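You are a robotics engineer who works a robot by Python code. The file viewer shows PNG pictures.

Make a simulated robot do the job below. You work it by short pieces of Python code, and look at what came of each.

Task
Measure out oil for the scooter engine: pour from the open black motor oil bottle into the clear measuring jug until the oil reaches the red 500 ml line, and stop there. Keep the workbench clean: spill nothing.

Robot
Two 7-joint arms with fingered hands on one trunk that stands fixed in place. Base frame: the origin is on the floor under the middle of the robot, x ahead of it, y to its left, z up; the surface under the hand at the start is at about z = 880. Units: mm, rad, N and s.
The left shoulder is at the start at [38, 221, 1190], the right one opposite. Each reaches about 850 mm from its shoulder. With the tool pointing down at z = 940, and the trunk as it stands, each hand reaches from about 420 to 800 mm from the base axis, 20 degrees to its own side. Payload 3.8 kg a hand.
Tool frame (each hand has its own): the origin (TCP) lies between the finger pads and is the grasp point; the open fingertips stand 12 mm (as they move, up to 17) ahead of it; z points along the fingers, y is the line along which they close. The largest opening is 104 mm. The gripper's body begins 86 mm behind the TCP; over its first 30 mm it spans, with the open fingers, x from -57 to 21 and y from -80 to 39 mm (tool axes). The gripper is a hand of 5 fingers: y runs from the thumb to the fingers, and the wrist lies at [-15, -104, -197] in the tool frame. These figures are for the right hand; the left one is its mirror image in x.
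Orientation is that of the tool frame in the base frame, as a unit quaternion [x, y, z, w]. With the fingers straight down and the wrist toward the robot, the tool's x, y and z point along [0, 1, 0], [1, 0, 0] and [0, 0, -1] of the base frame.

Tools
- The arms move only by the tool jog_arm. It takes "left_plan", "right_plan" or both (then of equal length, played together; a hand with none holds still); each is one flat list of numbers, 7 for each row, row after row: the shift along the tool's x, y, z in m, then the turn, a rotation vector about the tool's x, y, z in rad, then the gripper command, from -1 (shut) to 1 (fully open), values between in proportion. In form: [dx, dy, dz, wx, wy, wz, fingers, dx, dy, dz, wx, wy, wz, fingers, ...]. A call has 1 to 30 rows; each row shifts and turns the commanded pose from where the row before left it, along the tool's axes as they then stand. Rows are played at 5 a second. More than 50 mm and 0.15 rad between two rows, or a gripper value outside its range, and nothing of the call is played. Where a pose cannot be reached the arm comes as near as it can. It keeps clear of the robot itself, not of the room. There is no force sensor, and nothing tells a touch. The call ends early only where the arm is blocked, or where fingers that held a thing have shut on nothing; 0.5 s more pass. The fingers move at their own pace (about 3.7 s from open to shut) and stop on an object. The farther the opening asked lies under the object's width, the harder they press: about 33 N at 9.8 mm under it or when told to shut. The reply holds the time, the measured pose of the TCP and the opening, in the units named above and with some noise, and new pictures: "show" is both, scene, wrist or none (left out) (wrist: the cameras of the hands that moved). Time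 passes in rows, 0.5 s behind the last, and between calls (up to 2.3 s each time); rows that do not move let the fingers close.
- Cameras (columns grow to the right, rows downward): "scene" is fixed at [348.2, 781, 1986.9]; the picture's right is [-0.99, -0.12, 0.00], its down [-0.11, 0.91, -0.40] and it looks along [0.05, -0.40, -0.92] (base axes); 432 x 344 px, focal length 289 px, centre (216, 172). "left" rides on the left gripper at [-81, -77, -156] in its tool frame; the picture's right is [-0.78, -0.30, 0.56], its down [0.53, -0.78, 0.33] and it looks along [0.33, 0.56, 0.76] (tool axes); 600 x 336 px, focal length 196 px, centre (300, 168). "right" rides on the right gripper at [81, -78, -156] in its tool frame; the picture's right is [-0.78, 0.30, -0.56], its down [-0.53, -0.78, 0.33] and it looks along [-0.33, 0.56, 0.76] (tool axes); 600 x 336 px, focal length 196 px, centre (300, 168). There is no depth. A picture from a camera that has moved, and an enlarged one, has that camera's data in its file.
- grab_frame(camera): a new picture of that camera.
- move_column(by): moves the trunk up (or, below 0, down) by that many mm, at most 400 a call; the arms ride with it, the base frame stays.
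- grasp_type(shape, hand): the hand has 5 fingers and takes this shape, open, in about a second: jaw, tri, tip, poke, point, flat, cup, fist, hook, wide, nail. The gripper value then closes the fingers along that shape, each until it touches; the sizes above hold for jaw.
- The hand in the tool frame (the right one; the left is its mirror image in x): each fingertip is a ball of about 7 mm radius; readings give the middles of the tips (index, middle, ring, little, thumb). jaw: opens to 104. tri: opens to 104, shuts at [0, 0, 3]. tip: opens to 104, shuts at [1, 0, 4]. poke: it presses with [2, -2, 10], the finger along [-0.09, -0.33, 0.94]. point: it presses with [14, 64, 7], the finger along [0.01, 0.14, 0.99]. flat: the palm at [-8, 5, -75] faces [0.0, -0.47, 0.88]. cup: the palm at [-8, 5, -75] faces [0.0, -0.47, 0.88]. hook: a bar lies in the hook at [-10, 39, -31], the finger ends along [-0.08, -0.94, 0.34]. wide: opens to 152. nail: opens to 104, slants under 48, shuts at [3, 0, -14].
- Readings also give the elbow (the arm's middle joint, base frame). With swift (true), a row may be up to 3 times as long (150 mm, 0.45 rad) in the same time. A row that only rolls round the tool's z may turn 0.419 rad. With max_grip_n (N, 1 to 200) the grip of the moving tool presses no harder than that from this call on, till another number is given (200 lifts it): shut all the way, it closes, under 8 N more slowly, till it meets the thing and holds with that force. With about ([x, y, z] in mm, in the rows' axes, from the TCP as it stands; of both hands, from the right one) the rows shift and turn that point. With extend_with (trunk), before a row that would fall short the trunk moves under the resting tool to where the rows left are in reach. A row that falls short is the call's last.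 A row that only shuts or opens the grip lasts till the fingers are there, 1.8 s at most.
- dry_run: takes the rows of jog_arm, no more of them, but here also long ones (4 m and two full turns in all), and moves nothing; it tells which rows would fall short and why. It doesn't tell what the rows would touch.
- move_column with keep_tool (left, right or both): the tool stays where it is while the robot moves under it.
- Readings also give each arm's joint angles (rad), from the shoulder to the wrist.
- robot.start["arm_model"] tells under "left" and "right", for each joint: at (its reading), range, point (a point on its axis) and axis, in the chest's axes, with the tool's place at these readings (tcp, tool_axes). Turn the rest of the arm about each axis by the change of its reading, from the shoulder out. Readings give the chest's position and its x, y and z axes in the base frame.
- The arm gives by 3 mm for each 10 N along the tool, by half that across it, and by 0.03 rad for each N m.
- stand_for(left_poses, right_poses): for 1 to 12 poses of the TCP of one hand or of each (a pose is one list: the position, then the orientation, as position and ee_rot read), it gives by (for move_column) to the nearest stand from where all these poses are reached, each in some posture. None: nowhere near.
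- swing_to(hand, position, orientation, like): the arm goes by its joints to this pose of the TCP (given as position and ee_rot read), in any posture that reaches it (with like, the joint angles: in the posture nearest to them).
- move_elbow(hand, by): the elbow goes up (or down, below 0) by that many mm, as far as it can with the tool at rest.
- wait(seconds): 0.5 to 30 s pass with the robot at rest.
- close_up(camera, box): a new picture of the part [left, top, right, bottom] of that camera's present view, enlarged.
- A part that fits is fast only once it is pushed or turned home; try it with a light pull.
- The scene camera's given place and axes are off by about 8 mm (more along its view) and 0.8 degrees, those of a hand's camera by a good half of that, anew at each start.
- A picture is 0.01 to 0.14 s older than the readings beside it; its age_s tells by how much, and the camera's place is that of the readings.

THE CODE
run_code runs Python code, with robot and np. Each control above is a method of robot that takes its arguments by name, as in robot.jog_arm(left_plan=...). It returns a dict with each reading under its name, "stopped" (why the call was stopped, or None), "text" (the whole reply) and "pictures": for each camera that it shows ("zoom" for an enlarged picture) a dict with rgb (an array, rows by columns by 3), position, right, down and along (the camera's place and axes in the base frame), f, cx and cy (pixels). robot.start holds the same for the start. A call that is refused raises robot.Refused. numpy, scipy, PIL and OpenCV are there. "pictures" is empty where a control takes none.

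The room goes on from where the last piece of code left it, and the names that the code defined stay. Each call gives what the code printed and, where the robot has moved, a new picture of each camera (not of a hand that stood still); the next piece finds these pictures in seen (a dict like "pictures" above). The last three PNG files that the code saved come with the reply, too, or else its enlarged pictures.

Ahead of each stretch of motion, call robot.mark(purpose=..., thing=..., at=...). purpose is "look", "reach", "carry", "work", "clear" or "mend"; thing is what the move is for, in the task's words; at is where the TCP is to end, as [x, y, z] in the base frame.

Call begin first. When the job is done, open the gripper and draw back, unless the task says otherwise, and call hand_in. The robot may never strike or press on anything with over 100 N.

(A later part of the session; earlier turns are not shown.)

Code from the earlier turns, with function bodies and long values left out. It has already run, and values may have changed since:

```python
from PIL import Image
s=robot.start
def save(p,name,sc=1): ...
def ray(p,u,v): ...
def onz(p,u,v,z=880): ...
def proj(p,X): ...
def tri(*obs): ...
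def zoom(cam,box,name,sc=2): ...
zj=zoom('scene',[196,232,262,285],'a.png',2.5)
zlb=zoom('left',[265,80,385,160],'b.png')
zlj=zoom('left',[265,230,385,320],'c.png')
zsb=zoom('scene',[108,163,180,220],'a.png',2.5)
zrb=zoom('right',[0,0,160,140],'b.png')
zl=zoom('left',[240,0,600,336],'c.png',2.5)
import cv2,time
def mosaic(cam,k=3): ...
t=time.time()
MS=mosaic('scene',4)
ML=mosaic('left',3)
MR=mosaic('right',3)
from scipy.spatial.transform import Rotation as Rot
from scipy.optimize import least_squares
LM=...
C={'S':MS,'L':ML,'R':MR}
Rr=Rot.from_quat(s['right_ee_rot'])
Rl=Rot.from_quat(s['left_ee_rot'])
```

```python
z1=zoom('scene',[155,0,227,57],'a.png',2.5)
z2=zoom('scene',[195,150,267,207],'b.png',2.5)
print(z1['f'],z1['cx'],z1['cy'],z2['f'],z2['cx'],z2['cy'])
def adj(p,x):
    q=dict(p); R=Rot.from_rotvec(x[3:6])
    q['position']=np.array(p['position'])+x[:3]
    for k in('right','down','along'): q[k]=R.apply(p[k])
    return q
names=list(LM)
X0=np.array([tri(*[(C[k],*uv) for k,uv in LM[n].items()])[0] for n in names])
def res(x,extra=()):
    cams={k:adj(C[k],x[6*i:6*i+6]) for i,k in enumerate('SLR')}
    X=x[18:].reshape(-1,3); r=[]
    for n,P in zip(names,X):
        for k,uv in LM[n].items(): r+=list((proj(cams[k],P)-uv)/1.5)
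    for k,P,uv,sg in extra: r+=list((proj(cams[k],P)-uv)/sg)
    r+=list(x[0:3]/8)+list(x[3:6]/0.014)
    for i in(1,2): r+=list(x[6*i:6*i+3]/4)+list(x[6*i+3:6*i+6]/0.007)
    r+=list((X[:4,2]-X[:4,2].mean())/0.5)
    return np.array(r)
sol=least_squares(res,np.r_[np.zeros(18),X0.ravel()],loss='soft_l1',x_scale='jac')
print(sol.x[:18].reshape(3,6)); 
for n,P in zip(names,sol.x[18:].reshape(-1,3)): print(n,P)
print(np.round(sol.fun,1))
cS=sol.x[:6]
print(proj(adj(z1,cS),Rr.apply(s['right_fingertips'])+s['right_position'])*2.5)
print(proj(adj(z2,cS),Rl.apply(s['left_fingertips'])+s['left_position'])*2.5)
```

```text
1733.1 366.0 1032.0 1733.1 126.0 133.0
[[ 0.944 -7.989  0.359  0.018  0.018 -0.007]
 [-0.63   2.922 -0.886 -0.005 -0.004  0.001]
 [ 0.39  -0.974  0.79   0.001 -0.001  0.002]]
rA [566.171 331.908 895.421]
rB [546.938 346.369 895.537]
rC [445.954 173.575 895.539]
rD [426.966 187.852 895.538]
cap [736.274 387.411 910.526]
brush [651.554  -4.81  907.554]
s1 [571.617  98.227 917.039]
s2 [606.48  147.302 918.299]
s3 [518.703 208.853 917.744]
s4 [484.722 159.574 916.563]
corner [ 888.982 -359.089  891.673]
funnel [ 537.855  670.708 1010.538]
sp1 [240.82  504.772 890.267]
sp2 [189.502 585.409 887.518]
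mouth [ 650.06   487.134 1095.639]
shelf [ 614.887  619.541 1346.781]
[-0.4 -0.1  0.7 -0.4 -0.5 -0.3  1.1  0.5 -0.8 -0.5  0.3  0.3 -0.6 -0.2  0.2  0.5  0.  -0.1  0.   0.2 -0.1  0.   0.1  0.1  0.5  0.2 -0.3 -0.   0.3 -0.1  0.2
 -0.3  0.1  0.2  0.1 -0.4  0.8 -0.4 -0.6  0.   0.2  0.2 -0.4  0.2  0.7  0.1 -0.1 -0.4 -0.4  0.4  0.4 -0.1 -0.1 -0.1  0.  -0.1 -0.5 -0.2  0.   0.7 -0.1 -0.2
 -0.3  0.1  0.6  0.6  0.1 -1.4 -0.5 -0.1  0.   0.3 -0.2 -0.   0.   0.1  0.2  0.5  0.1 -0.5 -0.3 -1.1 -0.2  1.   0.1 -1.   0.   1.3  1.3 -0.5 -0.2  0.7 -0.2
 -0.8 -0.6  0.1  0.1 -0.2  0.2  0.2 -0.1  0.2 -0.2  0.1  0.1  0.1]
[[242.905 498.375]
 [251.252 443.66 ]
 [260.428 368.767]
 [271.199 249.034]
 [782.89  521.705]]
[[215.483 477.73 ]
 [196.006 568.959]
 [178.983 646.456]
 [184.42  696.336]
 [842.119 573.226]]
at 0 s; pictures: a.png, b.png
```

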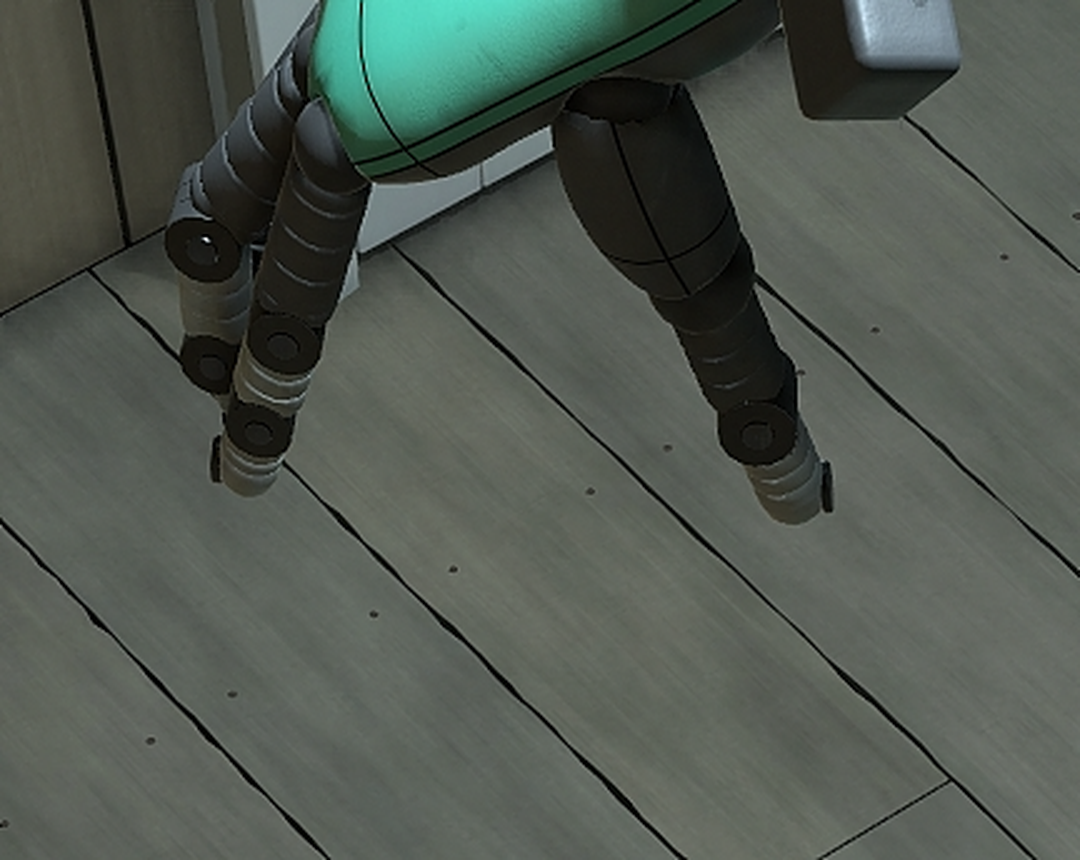

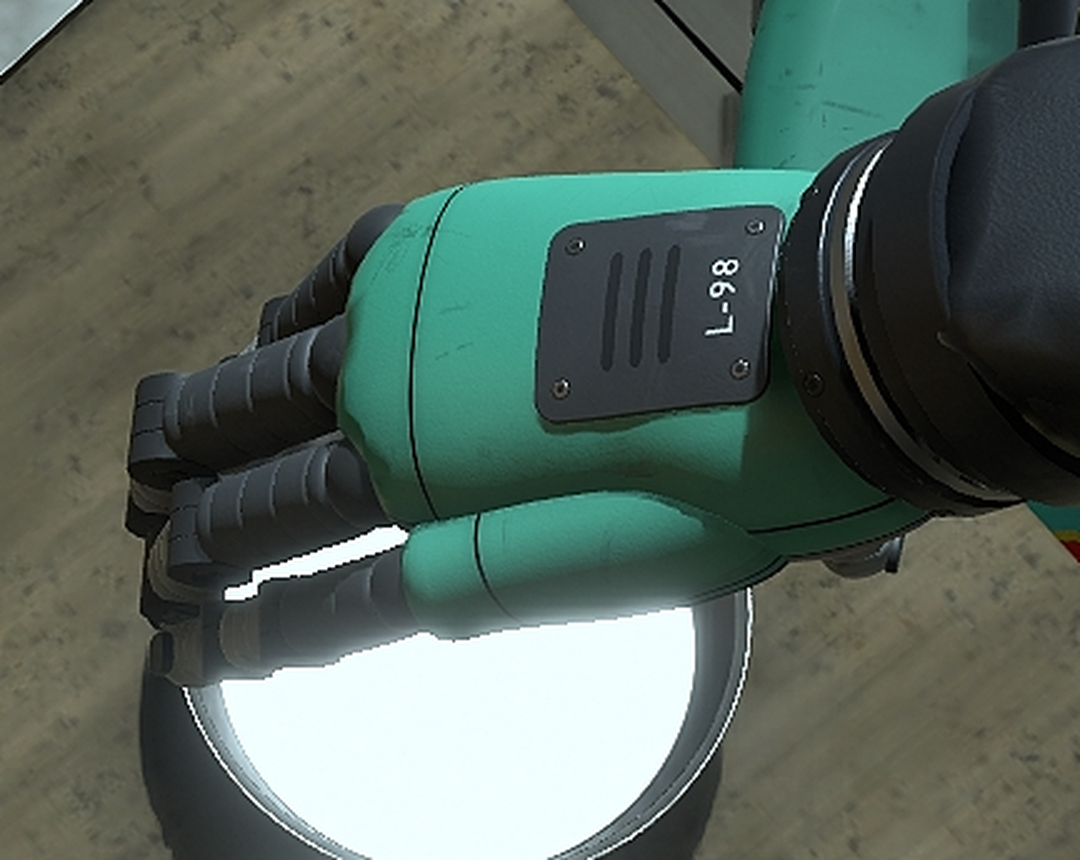

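```python
def conv(p,uv,q): # pixel in p -> pixel in q (same camera)
    return (q['cx']+(uv[0]-p['cx'])*q['f']/p['f'], q['cy']+(uv[1]-p['cy'])*q['f']/p['f'])
RF=Rr.apply(s['right_fingertips'])+s['right_position']; LF=Rl.apply(s['left_fingertips'])+s['left_position']
extra=[('S',RF[0],conv(z1,(249/2.5,470/2.5),MS),1.5),('S',RF[4],conv(z1,(793/2.5,492/2.5),MS),1.5),
       ('S',LF[3],conv(z2,(188/2.5,657/2.5),MS),2),('S',LF[4],conv(z2,(853/2.5,540/2.5),MS),2)]
def rect(p,z,x0=-200,x1=1000,y0=-400,y1=1000,res_=1.0):
    xs=np.arange(x0,x1,res_); ys=np.arange(y0,y1,res_)
    X,Y=np.meshgrid(xs,ys); P=np.stack([X,Y,np.full_like(X,z)],-1)
    uv=proj(p,P).astype(np.float32)-0.5
    bad=((P-p['position'])@p['along'])<1; uv[bad]=-10
    return cv2.remap(p['rgb'],uv[...,0],uv[...,1],cv2.INTER_LINEAR)
sol=least_squares(res,sol.x,args=(extra,),loss='soft_l1',x_scale='jac')
print(sol.x[:18].reshape(3,6)); print(sol.x[18:].reshape(-1,3))
cams={k:adj(C[k],sol.x[6*i:6*i+6]) for i,k in enumerate('SLR')}
zt=sol.x[18:].reshape(-1,3)[0,2]-5
def hp(im):
    g=cv2.cvtColor(im,cv2.COLOR_RGB2GRAY).astype(np.float32); return cv2.GaussianBlur(g,(0,0),1)-cv2.GaussianBlur(g,(0,0),6)
RI={k:rect(cams[k],zt) for k in cams}; G={k:hp(RI[k]) for k in RI}
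def wood(im):
    im=im.astype(int); return ((im[...,0]-im[...,2]>12)&(im[...,0]-im[...,1]<40)&(im[...,0]>55)&(im[...,0]<190)).mean()>0.985
TM=[]
for y in range(40,1360,50):
    for x in range(40,1160,50):
        if not wood(RI['S'][y-25:y+25,x-25:x+25]): continue
        o={'S':tuple(proj(cams['S'],[x-200,y-400,zt]))}
        for k in 'LR':
            if not wood(RI[k][y-28:y+28,x-28:x+28]): continue
            m=cv2.matchTemplate(G[k][y-35:y+35,x-35:x+35],G['S'][y-25:y+25,x-25:x+25],cv2.TM_CCOEFF_NORMED)
            _,mx,_,(a,b)=cv2.minMaxLoc(m)
            if mx>0.6 and 0<a<20 and 0<b<20:
                da=0.5*(m[b,a-1]-m[b,a+1])/(m[b,a-1]-2*mx+m[b,a+1]); db=0.5*(m[b-1,a]-m[b+1,a])/(m[b-1,a]-2*mx+m[b+1,a])
                o[k]=tuple(proj(cams[k],[x-200+a-10+da,y-400+b-10+db,zt]))
        if len(o)>1: TM.append(o)
print(len(TM),sum('L' in o for o in TM),sum('R' in o for o in TM))
def res2(x):
    r=list(res(x[:-1],extra)); z=x[-1]
    cams={k:adj(C[k],x[6*i:6*i+6]) for i,k in enumerate('SLR')}
    for o in TM:
        P=onz(cams['S'],*o['S'],z)
        for k in 'LR':
            if k in o: r+=list((proj(cams[k],P)-o[k])/0.7)
    r.append((z-880)/8)
    return np.array(r)
sol2=least_squares(res2,np.r_[sol.x,zt],loss='soft_l1',x_scale='jac')
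print(sol2.x[:18].reshape(3,6),sol2.x[-1],np.std(sol2.fun[130:])*0.7)
for n,P in zip(names,sol2.x[18:-1].reshape(-1,3)): print(n,P)
print(np.round(sol2.fun[:116],1))
```

```text
[[ 1.336 -2.218 -1.2    0.018  0.018 -0.006]
 [-0.422  8.125 -3.368 -0.004 -0.004  0.001]
 [ 1.391  1.786 -1.392  0.004 -0.001  0.002]]
[[ 567.436  337.541  890.959]
 [ 548.121  352.093  891.078]
 [ 446.832  178.464  891.038]
 [ 427.76   192.794  891.04 ]
 [ 737.992  393.261  906.55 ]
 [ 653.462   -0.726  902.418]
 [ 573.162  102.696  912.065]
 [ 608.124  152.033  913.438]
 [ 519.898  213.848  913.092]
 [ 485.831  164.325  911.773]
 [ 892.165 -356.405  885.466]
 [ 538.562  677.018 1007.383]
 [ 240.943  510.677  886.82 ]
 [ 189.518  591.419  884.368]
 [ 651.199  493.044 1092.329]
 [ 615.783  625.466 1344.299]]
67 57 45
[[-2.798 -0.57  -5.07   0.015  0.013 -0.005]
 [ 1.96   5.504 -2.32  -0.001 -0.002 -0.   ]
 [ 1.734  0.388 -2.435  0.002 -0.004  0.002]] 883.3479322366744 0.11525598380740831
rA [570.146 335.388 888.427]
rB [550.804 349.981 888.535]
rC [449.11  175.792 888.474]
rD [429.993 190.161 888.468]
cap [740.591 391.12  905.044]
brush [656.466  -4.359 899.39 ]
s1 [575.689  99.853 909.696]
s2 [610.704 149.401 911.324]
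s3 [522.313 211.37  910.866]
s4 [488.073 161.633 909.354]
corner [ 895.626 -359.934  886.309]
funnel [ 539.182  675.556 1008.684]
sp1 [242.565 509.587 887.735]
sp2 [191.364 590.181 886.585]
mouth [ 651.804  491.43  1092.956]
shelf [ 615.045  621.337 1345.315]
[-0.9  0.1  0.8 -0.3 -0.4 -0.   0.6  0.7 -0.6 -0.4  0.3  0.4 -0.7 -0.2  0.1  0.2 -0.1  0.1  0.   0.1 -0.2 -0.2 -0.   0.3 -0.  -0.  -0.2 -0.1 -0.1  0.2  0.1
 -0.2 -0.2 -0.   0.   0.2  0.6 -0.4 -0.9 -0.1  0.2  0.5 -0.7  0.2  0.5  0.  -0.2 -0.1 -0.7  0.4  0.4 -0.1 -0.2  0.1 -0.1 -0.2 -0.6 -0.2  0.   0.9 -0.1 -0.2
 -0.3  0.1  0.3  0.2  0.  -0.4 -0.  -0.   0.   0.   0.4  0.  -0.1 -0.2 -0.2 -0.5 -0.1  0.5 -0.5 -6.7 -0.2  2.1  0.3  0.2 -0.4  0.1  0.2  0.3 -0.4 -0.2 -0.3
 -0.1 -0.6  1.1  0.9 -0.4  0.5  1.4 -0.6 -0.2 -0.3 -0.   0.4  0.1 -0.6  0.2 -0.6  0.4 -0.1  0.1 -0.  -0.  -0.1 -0.4]
at 0 s; pictures: none, as the robot has not moved
```

```python
from PIL import ImageDraw
cal=sol2.x[:18].reshape(3,6); ZT=882.5
# hand-camera corrections in the camera's own axes
def camR(p): return np.array([p['right'],p['down'],p['along']]).T
calloc={'left':np.r_[camR(ML).T@cal[1,:3],camR(ML).T@cal[1,3:]],'right':np.r_[camR(MR).T@cal[2,:3],camR(MR).T@cal[2,3:]]}
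def fix(p,cam):
    if cam=='scene': return adj(p,cal[0])
    R=camR(p); c=calloc[cam]; return adj(p,np.r_[R@c[:3],R@c[3:]])
def scaled(p,k):
    q=dict(p); q['f']=p['f']*k;q['cx']=p['cx']*k;q['cy']=p['cy']*k
    q['rgb']=np.array(Image.fromarray(p['rgb']).resize((int(p['rgb'].shape[1]*k),int(p['rgb'].shape[0]*k)),Image.LANCZOS)); return q
SB=scaled(fix(zsb,'scene'),2.5); LB=scaled(fix(zlb,'left'),2); RB=scaled(fix(zrb,'right'),2)
SJ=scaled(fix(zj,'scene'),2.5); LJ=scaled(fix(zlj,'left'),2)
print('label',tri((LB,583,191),(RB,260,188)),tri((LB,690,325),(RB,328,336)),tri((LB,727,502),(RB,62,403)))
print('mouth',tri((LB,360,139),(SB,320,348)))
for uv in [(247,365),(395,335),(325,275),(315,422)]: print(onz(SB,*uv,1093))
for uv in [(312,160),(409,115),(385,88),(337,190)]: print(onz(LB,*uv,1093))
print('base'); 
for uv in [(750,625),(735,680),(705,738),(660,765),(600,760)]: print(onz(SB,*uv,ZT+4))
for uv in [(650,609),(700,597),(740,572),(750,530)]: print(onz(LB,*uv,ZT+4))
for uv in [(70,441),(200,420),(330,382),(360,352)]: print(onz(RB,*uv,ZT+4))
print('jug')
print('500 txt',tri((SJ,602,227),(LJ,677,316)),'250 txt',tri((SJ,591,257),(LJ,713,310)))
print('500 line',tri((SJ,640,241),(LJ,684,349)),tri((SJ,710,288),(LJ,682,418)),'250',tri((SJ,628,270),(LJ,719,340)),tri((SJ,694,314),(LJ,718,403)))
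def circ(P):
    P=np.array(P); A=np.c_[2*P[:,:2],np.ones(len(P))]; c=np.linalg.lstsq(A,(P[:,:2]**2).sum(1),rcond=None)[0]; r=np.sqrt(c[2]+c[0]**2+c[1]**2); return c[:2],r,np.std(np.linalg.norm(P[:,:2]-c[:2],axis=1))
rimS=[(255,440),(275,335),(330,240),(420,168),(540,138),(660,157),(760,225),(275,555),(330,645),(420,725),(540,762),(640,752)]
rimL=[(203,300),(199,370),(206,430),(567,450),(550,510),(520,575)]
for z in (1000,1010,1020,1030,1040,1050):
    c,r,e=circ([onz(SJ,*uv,z) for uv in rimS]); print(z,c,r,e,[round(np.linalg.norm(onz(LJ,*uv,z)[:2]-c)-r,1) for uv in rimL])
print(circ([onz(SJ,*uv,ZT+3) for uv in [(520,292),(620,315),(700,390),(735,500),(353,367),(302,500),(420,315)]]))
print(circ([onz(LJ,*uv,ZT+1) for uv in [(610,168),(690,200),(740,280),(748,350),(720,450),(640,497),(540,460)]]))
```

```text
label (array([688.425, 455.129, 992.897]), [0.5454336587520928, 0.5454336587521729]) (array([687.279, 455.558, 910.148]), [2.27076868199181, 2.2707686819919544]) (array([603.29 , 475.223, 915.357]), [0.07828245842541341, 0.07828245842575002])
mouth (array([ 651.552,  491.224, 1094.171]), [0.17085291528916918, 0.17085291528912122])
[ 666.647  496.643 1093.   ]
[ 636.377  486.198 1093.   ]
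[ 654.589  474.237 1093.   ]
[ 649.108  507.758 1093.   ]
[ 660.433  506.957 1093.   ]
[ 647.165  475.743 1093.   ]
[ 663.762  478.141 1093.   ]
[ 642.31   504.015 1093.   ]
base
[594.57  486.368 886.5  ]
[595.666 501.386 886.5  ]
[600.443 517.472 886.5  ]
[610.58  525.804 886.5  ]
[626.173 526.251 886.5  ]
[604.011 522.397 886.5  ]
[595.936 504.091 886.5  ]
[595.238 487.163 886.5  ]
[608.108 476.545 886.5  ]
[600.296 482.673 886.5  ]
[634.7   467.695 886.5  ]
[681.009 456.734 886.5  ]
[702.143 461.67  886.5  ]
jug
500 txt (array([292.344, 622.053, 950.997]), [0.07163345804450229, 0.07163345804465825]) 250 txt (array([292.666, 624.086, 920.353]), [0.024362912777763052, 0.024362912777747287])
500 line (array([284.005, 623.95 , 950.29 ]), [0.02774821094368563, 0.0277482109436581]) (array([268.427, 632.057, 950.195]), [0.23731124657978742, 0.23731124657980346]) 250 (array([284.514, 625.9  , 920.23 ]), [0.22222588255001002, 0.22222588254995435]) (array([269.413, 633.658, 920.065]), [0.41275798248540746, 0.4127579824854089])
1000 [300.28  672.855] 60.633951318688375 0.22686336334390841 [np.float64(27.7), np.float64(27.2), np.float64(25.9), np.float64(-17.5), np.float64(-14.6), np.float64(-8.4)]
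1010 [300.739 673.951] 60.016391014461185 0.2245527468553262 [np.float64(18.7), np.float64(17.9), np.float64(16.6), np.float64(-11.3), np.float64(-10.0), np.float64(-6.0)]
1020 [301.199 675.046] 59.39883071023973 0.22224213036676124 [np.float64(9.7), np.float64(8.6), np.float64(7.3), np.float64(-4.8), np.float64(-4.7), np.float64(-2.8)]
1030 [301.659 676.142] 58.7812704060118 0.21993151387819007 [np.float64(0.9), np.float64(-0.8), np.float64(-1.9), np.float64(1.9), np.float64(1.0), np.float64(1.3)]
1040 [302.118 677.238] 58.1637101017872 0.21762089738961876 [np.float64(-7.7), np.float64(-10.1), np.float64(-11.1), np.float64(8.7), np.float64(7.1), np.float64(6.0)]
1050 [302.578 678.333] 57.54614979755745 0.2153102809010555 [np.float64(-16.1), np.float64(-19.4), np.float64(-20.3), np.float64(15.7), np.float64(13.5), np.float64(11.3)]
(array([301.816, 676.635]), np.float64(48.781189250871705), np.float64(0.33571931850634945))
(array([303.715, 677.893]), np.float64(50.14260572828868), np.float64(0.6396667337846974))
at 0 s; pictures: none, as the robot has not moved
```

```python
cS_=fix(MS,'scene');cL_=fix(ML,'left');cR_=fix(MR,'right')
print('back edge',onz(cS_,360,870,ZT),onz(cS_,540,1145,ZT),'front',onz(cS_,523,153,ZT),onz(cS_,1419,1133,ZT))
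b=onz(cL_,887,662,ZT); print('cab base',b,onz(cL_,765,1005,ZT))
for z in (1100,1150,1200,1250): print(z,onz(cS_,676,1044,z),onz(cS_,900,1376,z))
print('tray',circ([onz(cL_,*uv,ZT+35) for uv in [(1141,630),(1260,525),(1402,650),(1280,751)]]),onz(cL_,1261,638,ZT+3),[onz(cS_,900,835,z) for z in (900,920,940)])
print('handle',[onz(SJ,90,275,z) for z in (1000,1020)],'spout',onz(SJ,900,575,1028))
print('jar',tri((cS_,938,1226),(cL_,864,924)))
# hand geometry in the tool frame
Z1=scaled(fix(z1,'scene'),2.5)
def intool(u,v,x):
    o,d=ray(Z1,u,v); o=Rr.inv().apply(o-np.array(s['right_position'])); d=Rr.inv().apply(d); return o+d*(x-o[0])/d[0]
for n,a in dict(mcp=(330,140,10),pip=(284,345,12),dip=(258,432,12),mpip=(203,248,-5),palm=(420,180,10),palm2=(540,135,10),tb=(625,100,15),tip_=(757,435,8),tmid=(670,280,8),tin=(580,220,5)).items(): print(n,intool(*a))
zm=zoom('scene',[118,177,142,196],'a.png',2.5); print(zm['f'])
BC=np.array([651.6,491.3]); 
def section(a,b,n,z,yaw,c=BC,N=80):
    t=np.linspace(0,2*np.pi,N); x=a*np.sign(np.cos(t))*abs(np.cos(t))**(2/n); y=b*np.sign(np.sin(t))*abs(np.sin(t))**(2/n)
    return np.c_[c[0]+x*np.cos(yaw)-y*np.sin(yaw),c[1]+x*np.sin(yaw)+y*np.cos(yaw),np.full(N,z)]
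def over(p,curves,name,gamma=0.6):
    im=Image.fromarray((255*(p['rgb']/255.)**gamma).astype(np.uint8)); d=ImageDraw.Draw(im)
    for i,c in enumerate(curves): d.line([tuple(x) for x in proj(p,c)],fill=[(255,255,0),(0,255,255),(255,0,255),(0,255,0)][i%4],width=1)
    im.save(name)
yaw=np.radians(-13.5)
cv=[section(56,27,5,ZT+h,yaw) for h in (4,80,150,165)]+[section(17,17,2,1094,yaw)]
over(SB,cv,'b.png');over(LB,cv,'c.png')
```

```text
back edge [845.483 566.012 882.5  ] [620.07  788.813 882.5  ] front [ 897.34  -363.344  882.5  ] [-155.511  692.63   882.5  ]
cab base [469.115 718.735 882.5  ] [234.448 954.854 882.5  ]
1100 [ 482.055  708.706 1100.   ] [ 298.364  900.669 1100.   ]
1150 [ 474.306  712.772 1150.   ] [ 301.031  893.851 1150.   ]
1200 [ 466.558  716.839 1200.   ] [ 303.698  887.034 1200.   ]
1250 [ 458.81   720.906 1250.   ] [ 306.365  880.216 1250.   ]
tray (array([338.462, 410.407]), np.float64(76.06300461899781), np.float64(0.19595193844457756)) [338.658 410.528 885.5  ] [array([332.147, 477.477, 900.   ]), array([332.392, 483.077, 920.   ]), array([332.637, 488.678, 940.   ])]
handle [array([ 398.07 ,  650.828, 1000.   ]), array([ 396.997,  653.468, 1020.   ])] spout [ 233.053  693.29  1028.   ]
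jar (array([265.394, 814.657, 890.473]), [0.35017325959875795, 0.3501732595987408])
mcp [ 10.     30.043 -81.402]
pip [ 12.     44.827 -34.511]
dip [ 12.     53.232 -12.205]
mpip [ -5.     63.81  -41.856]
palm [ 10.     12.724 -74.25 ]
palm2 [ 10.    -12.301 -86.514]
tb [ 15.    -30.531 -99.541]
tip_ [  8.    -53.428 -19.207]
tmid [  8.    -36.455 -54.782]
tin [  5.    -18.154 -64.334]
4621.6
at 0 s; pictures: a.png, b.png, c.png
```

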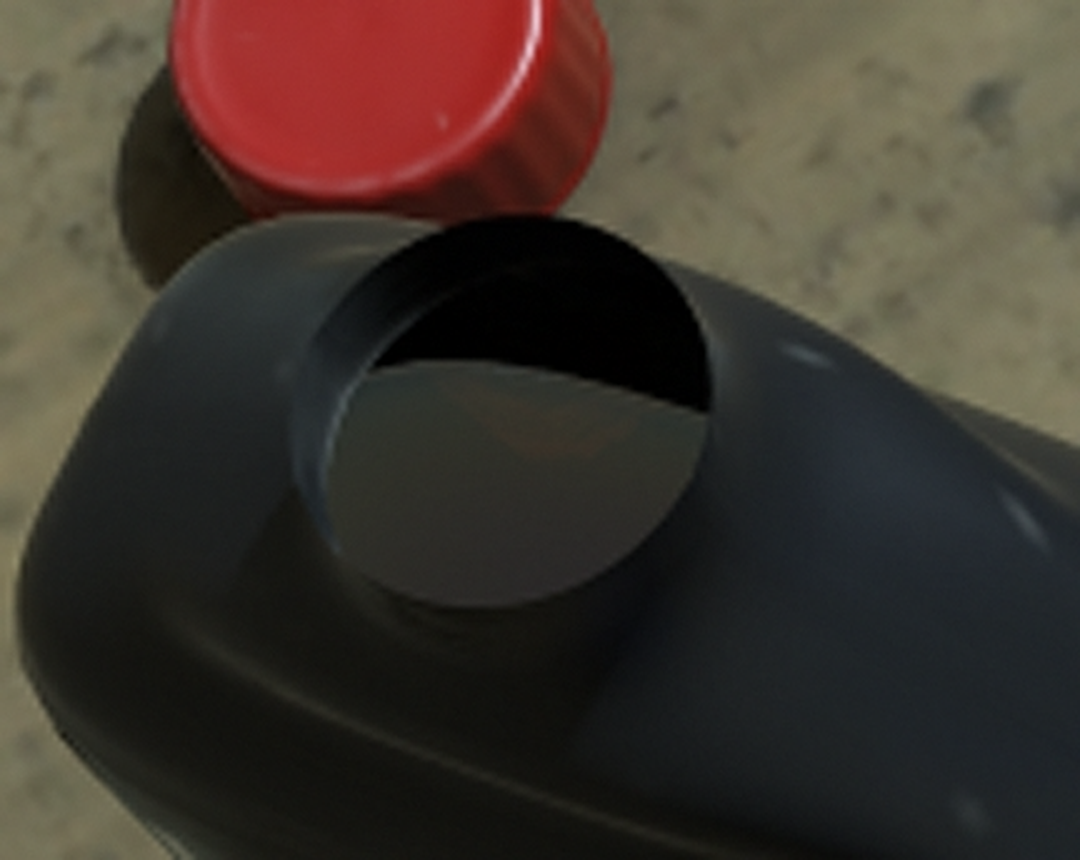

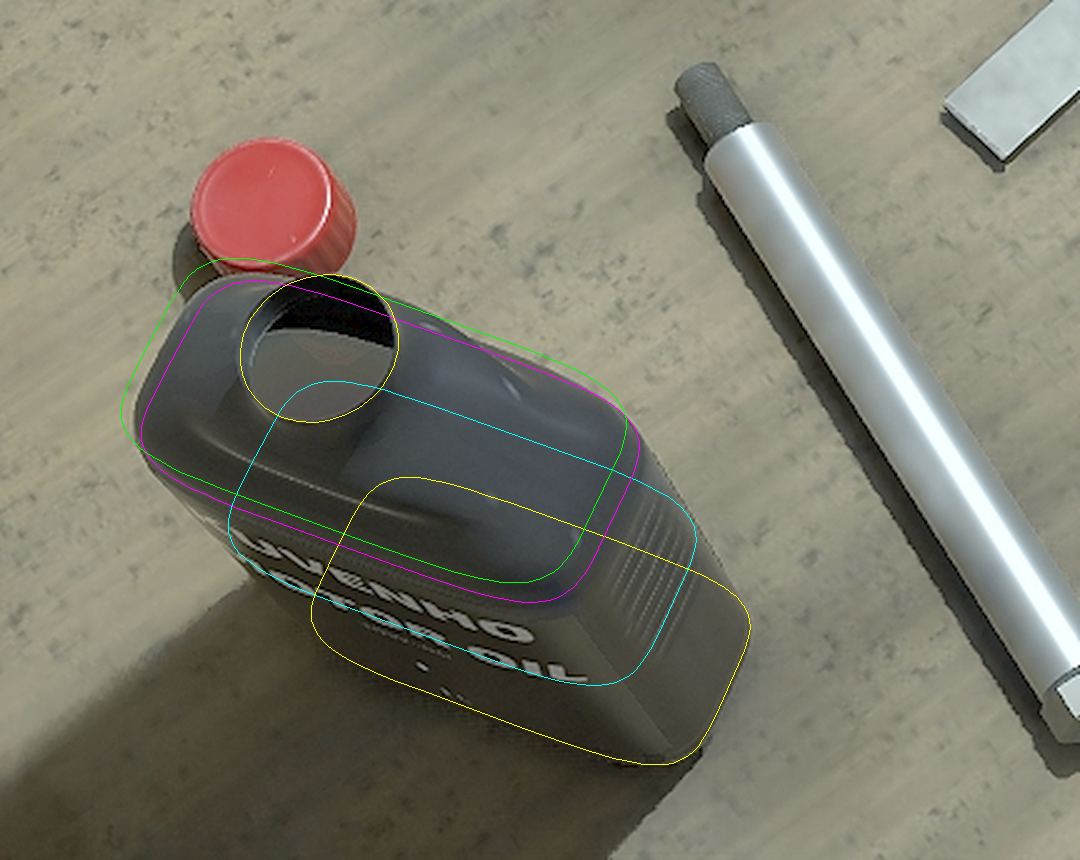

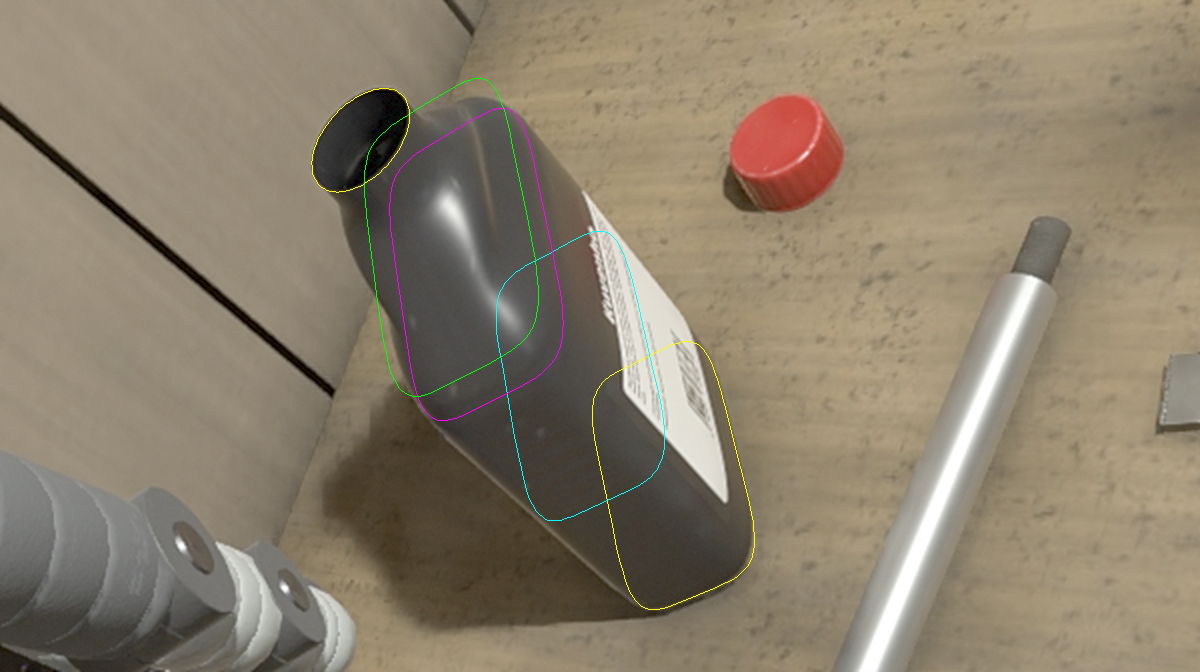

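```python
ZM=scaled(fix(zm,'scene'),2.5)
ew=np.array([np.cos(yaw),np.sin(yaw),0]); en=np.array([-np.sin(yaw),np.cos(yaw),0])
for h in (110,120,130,140,150):
    o=[]
    for uv in [(375,368),(460,360),(580,376),(705,412)]:
        P=onz(ZM,*uv,ZT+h)-np.r_[BC,0]; o.append((round(P@ew,1),round(P@en,1),round((abs(P@ew/55)**5+abs(P@en/26.5)**5)**.2,2)))
    print(h,np.array(o).tolist())
# interior voxel model (w: wide, n: narrow, h)
g=np.mgrid[-56:56:2.,-28:28:1.,1:211:1.5].reshape(3,-1).T+np.random.default_rng(0).uniform(0,1,(1,3))*0
g=g+np.random.default_rng(0).uniform(0,1,g.shape)*[2,1,1.5]
hh=[0,150,165,180,195,211]
A_=np.interp(g[:,2],hh,[55,55,49,32,17,16]);B_=np.interp(g[:,2],hh,[26.5,26.5,26,24,17,16]);N_=np.interp(g[:,2],hh,[5,5,4,2.5,2,2])
vox=g[abs(g[:,0]/A_)**N_+abs(g[:,1]/B_)**N_<1]; dv=3/1000
print('cap',len(vox)*dv,[ (h,round((vox[:,2]<h).sum()*dv)) for h in (110,120,130,140,150)])
def held(th,roll=0,head=0):
    d=np.array([np.sin(roll),np.cos(roll)]); up=np.r_[-d*np.sin(th),np.cos(th)]
    lip=np.r_[16*d,211]; return ((vox-lip)@up<head).sum()*dv
for roll in (0,20,40,90): print(roll,[(t,round(held(np.radians(t),np.radians(roll)))) for t in (50,60,65,70,75,80,85,88,90,93,96,100,105)])
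AM=s['arm_model']['left']; q0=np.array(AM['at']); PT=np.array(AM['point']); AX=np.array(AM['axis']); AX/=np.linalg.norm(AX,axis=1)[:,None]; RG=np.array(AM['range'])
chP=np.array(s['chest position']); chR=np.array(s['chest axes']).T
def fk(q):
    R=np.eye(3);t=np.zeros(3);pts=[]
    for i in range(7):
        pts.append(R@PT[i]+t)
        Ri=Rot.from_rotvec(AX[i]*(q[i]-q0[i])).as_matrix()
        t=R@(PT[i]-Ri@PT[i])+t; R=R@Ri
    return chP+chR@(R@np.array(AM['tcp'])+t), chR@R@np.array(AM['tool_axes']).T, np.array([chP+chR@p for p in pts])
print(fk(q0))
```

```text
110 [[55.3, -23.4, 1.09], [48.4, -26.8, 1.1], [37.5, -29.1, 1.12], [25.3, -29.8, 1.13]]
120 [[51.0, -21.1, 1.0], [44.2, -24.4, 1.0], [33.4, -26.7, 1.02], [21.4, -27.4, 1.04]]
130 [[46.8, -18.7, 0.91], [40.0, -22.0, 0.9], [29.4, -24.3, 0.93], [17.5, -25.0, 0.94]]
140 [[42.5, -16.4, 0.82], [35.9, -19.6, 0.81], [25.3, -21.9, 0.83], [13.5, -22.6, 0.85]]
150 [[38.3, -14.0, 0.73], [31.7, -17.2, 0.71], [21.2, -19.5, 0.74], [9.6, -20.2, 0.76]]
cap 996.129 [(110, 604), (120, 659), (130, 715), (140, 770), (150, 825)]
0 [(50, 967), (60, 931), (65, 899), (70, 848), (75, 761), (80, 591), (85, 381), (88, 257), (90, 175), (93, 60), (96, 16), (100, 2), (105, 0)]
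20 [(50, 963), (60, 923), (65, 888), (70, 835), (75, 743), (80, 584), (85, 382), (88, 263), (90, 194), (93, 110), (96, 52), (100, 19), (105, 5)]
40 [(50, 954), (60, 904), (65, 862), (70, 800), (75, 700), (80, 560), (85, 406), (88, 316), (90, 258), (93, 179), (96, 114), (100, 55), (105, 23)]
90 [(50, 934), (60, 869), (65, 819), (70, 745), (75, 641), (80, 535), (85, 432), (88, 372), (90, 331), (93, 271), (96, 211), (100, 132), (105, 65)]
(array([ 328.908,  497.243, 1238.321]), array([[ 0.001,  1.   ,  0.   ],
       [ 1.   , -0.001,  0.   ],
       [ 0.   ,  0.   , -1.   ]]), array([[  37.773,  152.292, 1190.936],
       [  37.787,  221.292, 1190.93 ],
       [  34.324,  307.391, 1174.782],
       [  42.39 ,  513.288, 1161.22 ],
       [ 102.861,  532.987, 1249.776],
       [ 224.532,  512.386, 1435.563],
       [ 257.633,  512.274, 1391.649]]))
at 0 s; pictures: none, as the robot has not moved
```

```python
def ik(P,R,qi,ez=None,wq=0.02):
    def f(q):
        p,r,pts=fk(q)
        e=[*((p-P)/10),*(Rot.from_matrix(r@R.T).as_rotvec()*20),*((q-qi)*wq)]
        if ez is not None: e.append((pts[3][2]-ez)/200)
        return e
    so=least_squares(f,np.clip(qi,RG[:,0]+1e-3,RG[:,1]-1e-3),bounds=(RG[:,0],RG[:,1])); return so.x,np.linalg.norm(so.fun[:6])
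PHI=np.radians(15); 
def grasp_tf(phi,off): return np.array([[-np.sin(phi),0,-np.cos(phi)],[0,1,0],[np.cos(phi),0,-np.sin(phi)]]).T,np.array(off,float)
GR,GP=grasp_tf(PHI,[-10,0,100])
def tool_of(Pb,Rb): return Pb+Rb@GP,Rb@GR
Rz=lambda a:Rot.from_euler('z',a).as_matrix()
Pb0=np.r_[BC,ZT];Rb0=Rz(yaw)
Pg,Rg=tool_of(Pb0,Rb0); print(Pg,Rot.from_matrix(Rg).as_quat())
for qi in ([0.5,1.0,1.0,1.5,0,0.6,0],[0.5,1.0,1.0,1.5,2.5,-0.6,-2.5]):
  for ez in (1200,1120,1050,980):
    q,e=ik(Pg,Rg,np.array(qi),ez); print(q,round(e,3),fk(q)[2][3],fk(q)[2][5])
JC=np.array([302.,676.8])
def pour_pose(psi,th,sg,rho,lipz,back=5):
    d=np.array([np.sin(rho),sg*np.cos(rho),0]); Rb=Rz(psi)@Rot.from_rotvec(np.cross([0,0,1],d)*th).as_matrix()
    lip=np.r_[JC,lipz]-back*(Rz(psi)@d)
    return lip-Rb@(17*d+[0,0,211]),Rb
camP_t=Rl.inv().apply(cL_['position']-np.array(s['left_position'])); camR_t=Rl.inv().as_matrix()@camR(cL_)
def cam_at(P,R):
    M=R@camR_t; return dict(position=P+R@camP_t,right=M[:,0],down=M[:,1],along=M[:,2],f=196.1,cx=300,cy=168)
qg,_=ik(Pg,Rg,np.array([0.5,1.0,1.0,1.5,0,0.6,0]),1100)
for sg,psis in ((1,(20,35,50)),(-1,(20,45))):
  for psi in psis:
    for rho in (0,20,40):
        P,R=tool_of(*pour_pose(np.radians(psi),np.radians(90),sg,np.radians(rho),1060))
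        q,e=ik(P,R,qg,1120); c=cam_at(P,R)
        print(sg,psi,rho,q.round(2),round(e,2),'el',fk(q)[2][3].round(),'wr',fk(q)[2][5].round(),'cam',c['position'].round(),proj(c,[276,628,950]).round(),proj(c,[*JC,950]).round())
```

```text
[641.876 493.634 982.5  ] [ 0.093  0.788 -0.072  0.605]
[ 1.756 -0.22   2.184  1.583  0.134 -0.885 -0.76 ] 0.0 [ 328.421  181.069 1199.808] [ 428.488  437.473 1019.027]
[ 1.437 -0.357  1.791  1.583  0.211 -0.833 -0.367] 0.0 [ 312.527  146.247 1119.849] [ 428.474  437.497 1019.01 ]
[ 1.131 -0.368  1.425  1.583  0.253 -0.773 -0.017] 0.0 [ 283.219  143.599 1049.882] [ 428.461  437.523 1019.005]
[ 0.798 -0.251  1.019  1.583  0.261 -0.694  0.423] 0.0 [236.109 173.132 979.937] [ 428.447  437.556 1019.012]
[ 1.774  1.264 -2.213  1.58   2.862  0.745  0.427] 0.16 [ 149.777  492.561 1185.206] [ 427.824  438.59  1017.231]
[ 0.959  1.3   -1.224  1.581  2.862  0.691  0.126] 0.157 [ 124.169  495.216 1130.352] [ 427.99   437.963 1016.983]
[ 0.56   1.212 -0.713  1.579  2.862  0.657 -0.069] 0.267 [ 111.816  487.932 1093.   ] [ 427.866  437.582 1015.442]
[ 0.413  1.126 -0.491  1.578  2.862  0.635 -0.201] 0.39 [ 105.673  478.926 1067.705] [ 427.806  436.944 1013.796]
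1 20 0 [ 1.71  0.05  1.62  2.24 -0.78 -2.01  1.11] 0.05 el [ 328.  264. 1203.] wr [ 137.  532. 1181.] cam [ 173.  629. 1152.] [289.  49.] [341.  40.]
1 20 20 [ 1.89  0.21  1.49  1.96 -1.44 -2.01  0.81] 0.05 el [ 310.  312. 1255.] wr [ 146.  597. 1245.] cam [ 198.  676. 1194.] [321.  86.] [366.  65.]
1 20 40 [ 1.81  0.28  1.36  1.72 -1.74 -2.01  0.58] 0.04 el [ 307.  329. 1237.] wr [ 191.  632. 1288.] cam [ 248.  696. 1223.] [353. 119.] [391.  91.]
1 35 0 [ 1.41 -0.16  1.48  2.3  -0.46 -1.85  1.62] 0.0 el [ 322.  204. 1120.] wr [ 180.  494. 1181.] cam [ 190.  597. 1152.] [290.  33.] [341.  40.]
1 35 20 [ 1.74  0.07  1.44  2.08 -1.2  -2.01  1.16] 0.04 el [ 326.  270. 1215.] wr [ 172.  559. 1245.] cam [ 202.  649. 1194.] [319.  74.] [366.  65.]
1 35 40 [ 1.8   0.17  1.36  1.81 -1.66 -2.01  0.89] 0.04 el [ 317.  300. 1233.] wr [ 206.  605. 1288.] cam [ 245.  681. 1223.] [348. 110.] [391.  91.]
1 50 0 [ 1.4  -0.32  1.43  2.28 -0.53 -1.49  1.89] 0.0 el [ 315.  157. 1120.] wr [ 231.  469. 1181.] cam [ 214.  571. 1152.] [294.  14.] [341.  40.]
1 50 20 [ 1.5  -0.04  1.32  2.12 -0.94 -2.01  1.61] 0.02 el [ 328.  239. 1149.] wr [ 206.  530. 1245.] cam [ 213.  624. 1194.] [319.  61.] [366.  65.]
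1 50 40 [ 1.75  0.09  1.34  1.86 -1.55 -2.01  1.22] 0.04 el [ 325.  275. 1222.] wr [ 228.  583. 1288.] cam [ 246.  666. 1223.] [345.  99.] [391.  91.]
-1 20 0 [ 1.4   0.7   2.18  1.41  0.74 -1.86 -1.93] 0.0 el [ 233.  428. 1120.] wr [ 83. 682. 973.] cam [ 172.  631. 1002.] [1823.  662.] [684. 382.]
-1 20 20 [ 1.44  0.37  1.96  1.95  0.64 -1.54 -1.88] 0.0 el [ 291.  352. 1120.] wr [  77.  591. 1049.] cam [ 183.  578. 1054.] [923. 456.] [612. 311.]
-1 20 40 [ 1.43  0.03  1.71  2.26  0.19 -1.05 -1.66] 0.0 el [ 320.  260. 1120.] wr [ 121.  523. 1128.] cam [ 225.  544. 1108.] [660. 351.] [555. 255.]
-1 45 0 [ 1.45  0.41  2.17  1.8   1.03 -1.63 -2.08] 0.0 el [ 287.  360. 1120.] wr [101. 588. 973.] cam [ 204.  580. 1002.] [1304.  691.] [684. 382.]
-1 45 20 [ 1.46 -0.02  1.97  2.22  0.9  -1.04 -2.08] 0.0 el [ 322.  243. 1120.] wr [ 134.  504. 1049.] cam [ 236.  537. 1054.] [744. 461.] [612. 311.]
-1 45 40 [ 1.42 -0.34  1.64  2.34  0.01 -0.32 -1.47] 0.0 el [ 314.  151. 1120.] wr [ 203.  461. 1128.] cam [ 288.  524. 1108.] [575. 347.] [555. 255.]
at 0 s; pictures: none, as the robot has not moved
```

```python
SH=fk(q0)[2][1]
def swivel(q):
    pts=fk(q)[2]; a=pts[5]-SH; a/=np.linalg.norm(a); dn=np.array([0,0,-1.]); dn-=a*(dn@a); dn/=np.linalg.norm(dn); out=np.cross(a,dn)
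    e=pts[3]-SH; return np.arctan2(e@out,e@dn)
def iks(P,R,sw,qi,dz=0):
    P=P-[0,0,dz]
    def f(q):
        p,r,pts=fk(q)
        return [*((p-P)/50),*(Rot.from_matrix(r@R.T).as_rotvec()*5),swivel(q)-sw]
    so=least_squares(f,qi,method='lm'); return so.x
print(np.degrees(swivel(q0)))
for dz in (0,120):
 for phi in (15,30,45):
    GR,GP=grasp_tf(np.radians(phi),[-10,0,100]); Pg,Rg=tool_of(Pb0,Rb0)
    q=np.array([0.8,-0.25,1.0,1.58,0.26,-0.7,0.4])
    for sw in (-25,0,25,50,75):
        q=iks(Pg,Rg,np.radians(sw),q,dz); print(dz,phi,sw,q.round(2),(fk(q)[2][3]+[0,0,dz]).round())
GR,GP=grasp_tf(np.radians(25),[-10,0,100]); Pg,Rg=tool_of(Pb0,Rb0)
def rows_from(P,R,path):
    out=[]
    for P2,R2,g_ in path:
        out+=[*(R.T@(P2-P)/1000),*Rot.from_matrix(R.T@R2).as_rotvec(),g_]; P,R=P2,R2
    return [float(x) for x in out]
P0=np.array(s['left_position']);R0=Rl.as_matrix()
r=robot.dry_run(left_plan=rows_from(P0,R0,[(Pg-90*Rg[:,2],Rg,1),(Pg,Rg,1),(Pg+[0,0,120],Rg,1)])); print(r)
```

```text
42.53710860207577
0 15 -25 [ 0.6  -0.09  0.76  1.58  0.23 -0.64  0.77] [198. 214. 945.]
0 15 0 [ 0.41  0.17  0.48  1.58  0.14 -0.58  1.28] [152. 284. 928.]
0 15 25 [ 0.3   0.48  0.22  1.58  0.01 -0.56  1.82] [117. 361. 945.]
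0 15 50 [ 0.26  0.8  -0.05  1.58 -0.13 -0.58  2.36] [100. 430. 994.]
0 15 75 [ 0.4   1.12 -0.45  1.58 -0.22 -0.63  2.87] [ 105.  478. 1065.]
0 30 -25 [ 0.68 -0.07  0.72  1.6  -0.08 -0.88  0.85] [218. 220. 960.]
0 30 0 [ 0.5   0.2   0.44  1.6   0.   -0.9   1.23] [175. 293. 941.]
0 30 25 [ 0.4   0.52  0.19  1.6   0.08 -0.88  1.62] [140. 371. 960.]
0 30 50 [ 0.37  0.84 -0.08  1.6   0.15 -0.85  2.  ] [ 120.  438. 1011.]
0 30 75 [ 0.56  1.16 -0.53  1.6   0.2  -0.79  2.4 ] [ 119.  483. 1085.]
0 45 -25 [ 0.79 -0.04  0.66  1.54 -0.32 -1.1   0.85] [243. 228. 982.]
0 45 0 [ 0.64  0.24  0.38  1.54 -0.12 -1.16  1.16] [206. 301. 964.]
0 45 25 [ 0.55  0.55  0.11  1.54  0.08 -1.17  1.47] [173. 376. 982.]
0 45 50 [ 0.57  0.87 -0.2   1.54  0.28 -1.12  1.78] [ 152.  440. 1032.]
0 45 75 [ 0.84  1.15 -0.73  1.54  0.46 -1.01  2.08] [ 147.  480. 1105.]
120 15 -25 [ 0.54 -0.07  0.82  1.28  0.67 -0.37  0.34] [ 181.  223. 1055.]
120 15 0 [ 0.37  0.15  0.49  1.28  0.33 -0.24  1.07] [ 141.  278. 1042.]
120 15 25 [ 0.28  0.41  0.17  1.28 -0.35 -0.24  2.14] [ 115.  342. 1055.]
120 15 50 [ 0.28  0.68 -0.17  1.28 -0.67 -0.37  2.86] [ 109.  401. 1090.]
120 15 75 [ 0.44  0.93 -0.63  1.28 -0.71 -0.53  3.29] [ 123.  446. 1142.]
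120 30 -25 [ 0.58 -0.07  0.78  1.37  0.06 -0.57  0.75] [ 193.  221. 1062.]
120 30 0 [ 0.42  0.16  0.46  1.37  0.   -0.56  1.23] [ 153.  281. 1048.]
120 30 25 [ 0.33  0.44  0.15  1.37 -0.06 -0.57  1.72] [ 126.  349. 1062.]
120 30 50 [ 0.33  0.73 -0.18  1.37 -0.1  -0.59  2.19] [ 117.  411. 1102.]
120 30 75 [ 0.5   0.99 -0.64  1.37 -0.13 -0.62  2.65] [ 129.  456. 1160.]
120 45 -25 [ 0.67 -0.05  0.72  1.36 -0.27 -0.8   0.86] [ 214.  225. 1076.]
120 45 0 [ 0.51  0.19  0.4   1.36 -0.15 -0.85  1.21] [ 178.  288. 1061.]
120 45 25 [ 0.44  0.47  0.1   1.36 -0.02 -0.88  1.55] [ 152.  356. 1076.]
120 45 50 [ 0.46  0.75 -0.25  1.36  0.11 -0.86  1.88] [ 143.  416. 1118.]
120 45 75 [ 0.68  1.01 -0.74  1.36  0.24 -0.82  2.23] [ 151.  458. 1179.]
{'stopped': None, 'text': 'every row is in reach\nleft fingertips at the last pose, as now bent (base frame): [[661.0, 547.0, 1106.0], [655.0, 550.0, 1090.0], [644.0, 553.0, 1077.0], [621.0, 556.0, 1071.0], [630.0, 434.0, 1101.0]]', 'every row is in reach': '', 'left fingertips at the last pose, as now bent (base frame)': [[661.0, 547.0, 1106.0], [655.0, 550.0, 1090.0], [644.0, 553.0, 1077.0], [621.0, 556.0, 1071.0], [630.0, 434.0, 1101.0]], 'pictures': {}}
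at 0 s; pictures: scene
```

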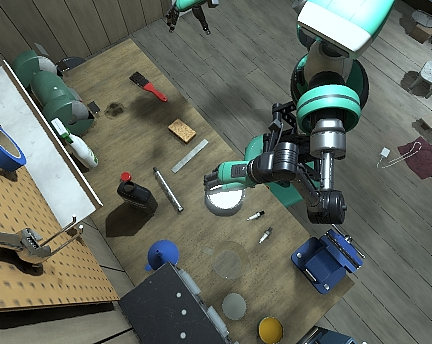

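```python
GR,GP=grasp_tf(np.radians(30),[-10,0,100]); Pg,Rg=tool_of(Pb0,Rb0)
qg=iks(Pg,Rg,np.radians(50),np.array([0.37,0.84,-0.08,1.6,0.15,-0.85,2.]))
for rho in (25,45,60):
  for mu in (-65,-45,-25):
    psi=mu+90-rho
    for sw in (25,55):
      q=qg.copy(); 
      for th in (0,20,40,60,75,95):
        P,R=tool_of(*pour_pose(np.radians(psi),np.radians(th),-1,np.radians(rho),np.interp(th,[0,40,75,95],[1260,1170,1085,1060])))
        q=iks(P,R,np.radians(sw),q); c=cam_at(P,R)
        if th in(0,95): print(rho,mu,sw,th,q.round(2),'el',fk(q)[2][3].round(),'wr',fk(q)[2][5].round(),'cam',c['position'].round(),proj(c,[*JC,950]).round())
for z in (950,1000,1050): print(z,'vise',onz(cS_,1322,917,z),onz(cS_,1425,1080,z),onz(cS_,1215,1070,z),'can',onz(cS_,1085,1322,z))
print(onz(cS_,1197,1021,ZT+20),onz(cS_,1305,1147,ZT+20))
zz=zoom('scene',[230,215,380,340],'a.png',2.5)
```

```text
25 -65 25 0 [-0.25  0.65  1.43  2.03  0.84 -1.33  1.18] el [-32. 422. 988.] wr [ 104.  592. 1235.] cam [ 189.  622. 1293.] [266. 277.]
25 -65 25 95 [-0.24  0.33  1.3   1.87  1.33 -0.27 -1.08] el [-43. 343. 936.] wr [  95.  613. 1064.] cam [ 200.  599. 1050.] [705. 301.]
25 -65 55 0 [-0.85  0.69  1.56  2.03  1.05 -0.99  1.45] el [-129.  430. 1069.] wr [ 104.  592. 1235.] cam [ 189.  622. 1293.] [266. 277.]
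25 -65 55 95 [-0.7   0.47  1.19  1.87 -1.25 -0.13  1.84] el [-130.  379. 1010.] wr [  95.  613. 1064.] cam [ 200.  599. 1050.] [705. 301.]
25 -45 25 0 [-0.18  0.6   1.27  2.22  0.37 -1.47  1.52] el [-14. 410. 972.] wr [ 145.  530. 1235.] cam [ 215.  587. 1293.] [266. 277.]
25 -45 25 95 [-0.26  0.2   1.16  2.1  -0.47 -0.36  0.52] el [-49. 307. 924.] wr [ 129.  546. 1064.] cam [ 233.  569. 1050.] [705. 301.]
25 -45 55 0 [-0.78  0.71  1.46  2.22  0.57 -1.26  1.93] el [-116.  434. 1059.] wr [ 145.  530. 1235.] cam [ 215.  587. 1293.] [266. 277.]
25 -45 55 95 [-0.71  0.41  1.08  2.1  -0.82 -0.64  1.25] el [-138.  363. 1003.] wr [ 129.  546. 1064.] cam [ 233.  569. 1050.] [705. 301.]
25 -25 25 0 [-0.03  0.62  1.01  2.28 -0.11 -1.71  1.76] el [ 25. 412. 968.] wr [ 205.  485. 1235.] cam [ 251.  562. 1293.] [266. 277.]
25 -25 25 95 [-0.26  0.2   0.95  2.2  -1.02 -0.84  0.81] el [-43. 304. 921.] wr [ 184.  495. 1064.] cam [ 274.  552. 1050.] [705. 301.]
25 -25 55 0 [-3.78 -3.99  4.39  2.28  3.35  1.68  5.35] el [ -71.  459. 1056.] wr [ 205.  485. 1235.] cam [ 251.  562. 1293.] [266. 277.]
25 -25 55 95 [-3.81 -3.64  4.04  2.2   2.25  1.2   4.25] el [-119.  382. 1002.] wr [ 184.  495. 1064.] cam [ 274.  552. 1050.] [705. 301.]
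45 -65 25 0 [-0.29  0.77  1.51  1.74  1.26 -1.35  0.79] el [ -33.  445. 1015.] wr [  80.  663. 1235.] cam [ 170.  662. 1293.] [269. 274.]
45 -65 25 95 [-0.24  0.46  1.34  1.95  0.74 -0.71 -0.58] el [-38. 378. 954.] wr [ 104.  611. 1138.] cam [ 201.  595. 1094.] [623. 222.]
45 -65 55 0 [-0.88  0.77  1.61  1.74  1.6  -0.98  0.85] el [-119.  446. 1087.] wr [  80.  663. 1235.] cam [ 170.  662. 1293.] [269. 274.]
45 -65 55 95 [-0.75  0.57  1.33  1.95  0.56 -0.45  0.02] el [-129.  404. 1033.] wr [ 104.  611. 1138.] cam [ 201.  595. 1094.] [623. 222.]
45 -45 25 0 [-0.27  0.64  1.45  2.05  0.85 -1.33  1.18] el [-36. 418. 986.] wr [  98.  588. 1235.] cam [ 183.  618. 1293.] [269. 274.]
45 -45 25 95 [-0.23  0.37  1.21  2.16  0.01 -0.85 -0.02] el [-36. 352. 939.] wr [ 139.  547. 1138.] cam [ 235.  566. 1094.] [623. 222.]
45 -45 55 0 [-0.85  0.67  1.57  2.05  1.06 -0.99  1.44] el [-134.  425. 1068.] wr [  98.  588. 1235.] cam [ 183.  618. 1293.] [269. 274.]
45 -45 55 95 [-0.73  0.54  1.23  2.16 -0.08 -0.86  0.56] el [-129.  395. 1023.] wr [ 139.  547. 1138.] cam [ 235.  566. 1094.] [623. 222.]
45 -25 25 0 [-0.19  0.59  1.28  2.25  0.38 -1.48  1.52] el [-17. 407. 970.] wr [ 141.  524. 1235.] cam [ 210.  581. 1293.] [269. 274.]
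45 -25 25 95 [-0.18  0.37  1.    2.25 -0.54 -1.19  0.29] el [-18. 351. 934.] wr [ 193.  499. 1138.] cam [ 277.  549. 1094.] [623. 222.]
45 -25 55 0 [-0.79  0.69  1.47  2.25  0.57 -1.27  1.93] el [-120.  430. 1058.] wr [ 141.  524. 1235.] cam [ 210.  581. 1293.] [269. 274.]
45 -25 55 95 [-0.66  0.63  1.06  2.25 -0.38 -1.39  0.71] el [-103.  415. 1020.] wr [ 193.  499. 1138.] cam [ 277.  549. 1094.] [623. 222.]
60 -65 25 0 [-0.29  0.9   1.51  1.46  1.49 -1.46  0.51] el [ -20.  469. 1045.] wr [  79.  719. 1235.] cam [ 165.  695. 1293.] [271. 270.]
60 -65 25 95 [-0.2   0.61  1.32  1.92  0.61 -1.04 -0.54] el [-21. 413. 977.] wr [ 127.  616. 1190.] cam [ 211.  597. 1126.] [575. 180.]
60 -65 55 0 [-0.89  0.91  1.61  1.46  1.91 -1.14  0.47] el [ -93.  470. 1106.] wr [  79.  719. 1235.] cam [ 165.  695. 1293.] [271. 270.]
60 -65 55 95 [-0.76  0.71  1.4   1.92  0.7  -0.79 -0.13] el [-112.  434. 1055.] wr [ 127.  616. 1190.] cam [ 211.  597. 1126.] [575. 180.]
60 -45 25 0 [-0.3   0.71  1.52  1.84  1.17 -1.34  0.89] el [ -39.  435. 1005.] wr [  77.  640. 1235.] cam [ 167.  647. 1293.] [271. 270.]
60 -45 25 95 [-0.17  0.55  1.21  2.11  0.11 -1.21 -0.17] el [-14. 396. 961.] wr [ 158.  560. 1190.] cam [ 244.  570. 1126.] [575. 180.]
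60 -45 55 0 [-0.88  0.72  1.61  1.84  1.48 -0.96  0.99] el [-129.  436. 1080.] wr [  77.  640. 1235.] cam [ 167.  647. 1293.] [271. 270.]
60 -45 55 95 [-0.73  0.69  1.32  2.11  0.23 -1.14  0.29] el [-108.  430. 1045.] wr [ 158.  560. 1190.] cam [ 244.  570. 1126.] [575. 180.]
60 -25 25 0 [-0.26  0.6   1.43  2.13  0.74 -1.36  1.28] el [-36. 411. 979.] wr [ 103.  566. 1235.] cam [ 186.  603. 1293.] [271. 270.]
60 -25 25 95 [-0.08  0.55  1.02  2.18 -0.35 -1.49  0.07] el [ 10. 395. 956.] wr [ 207.  518. 1190.] cam [ 284.  557. 1126.] [575. 180.]
60 -25 55 0 [-0.85  0.64  1.56  2.13  0.93 -1.04  1.59] el [-137.  420. 1064.] wr [ 104.  566. 1235.] cam [ 186.  603. 1293.] [271. 270.]
60 -25 55 95 [-0.63  0.78  1.16  2.18 -0.07 -1.58  0.5 ] el [ -79.  446. 1042.] wr [ 207.  518. 1190.] cam [ 284.  557. 1126.] [575. 180.]
950 vise [-51.365 523.991 950.   ] [-133.032  654.68   950.   ] [ 45.334 666.443 950.   ] can [148.874 868.477 950.   ]
1000 vise [ -32.139  536.418 1000.   ] [-109.849  660.773 1000.   ] [  59.875  671.967 1000.   ] can [ 158.397  864.21  1000.   ]
1050 vise [ -12.913  548.844 1050.   ] [ -86.665  666.867 1050.   ] [  74.415  677.49  1050.   ] can [ 167.921  859.944 1050.   ]
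[ 47.501 620.418 902.5  ] [-46.271 716.824 902.5  ]
at 0 s; pictures: a.png
```

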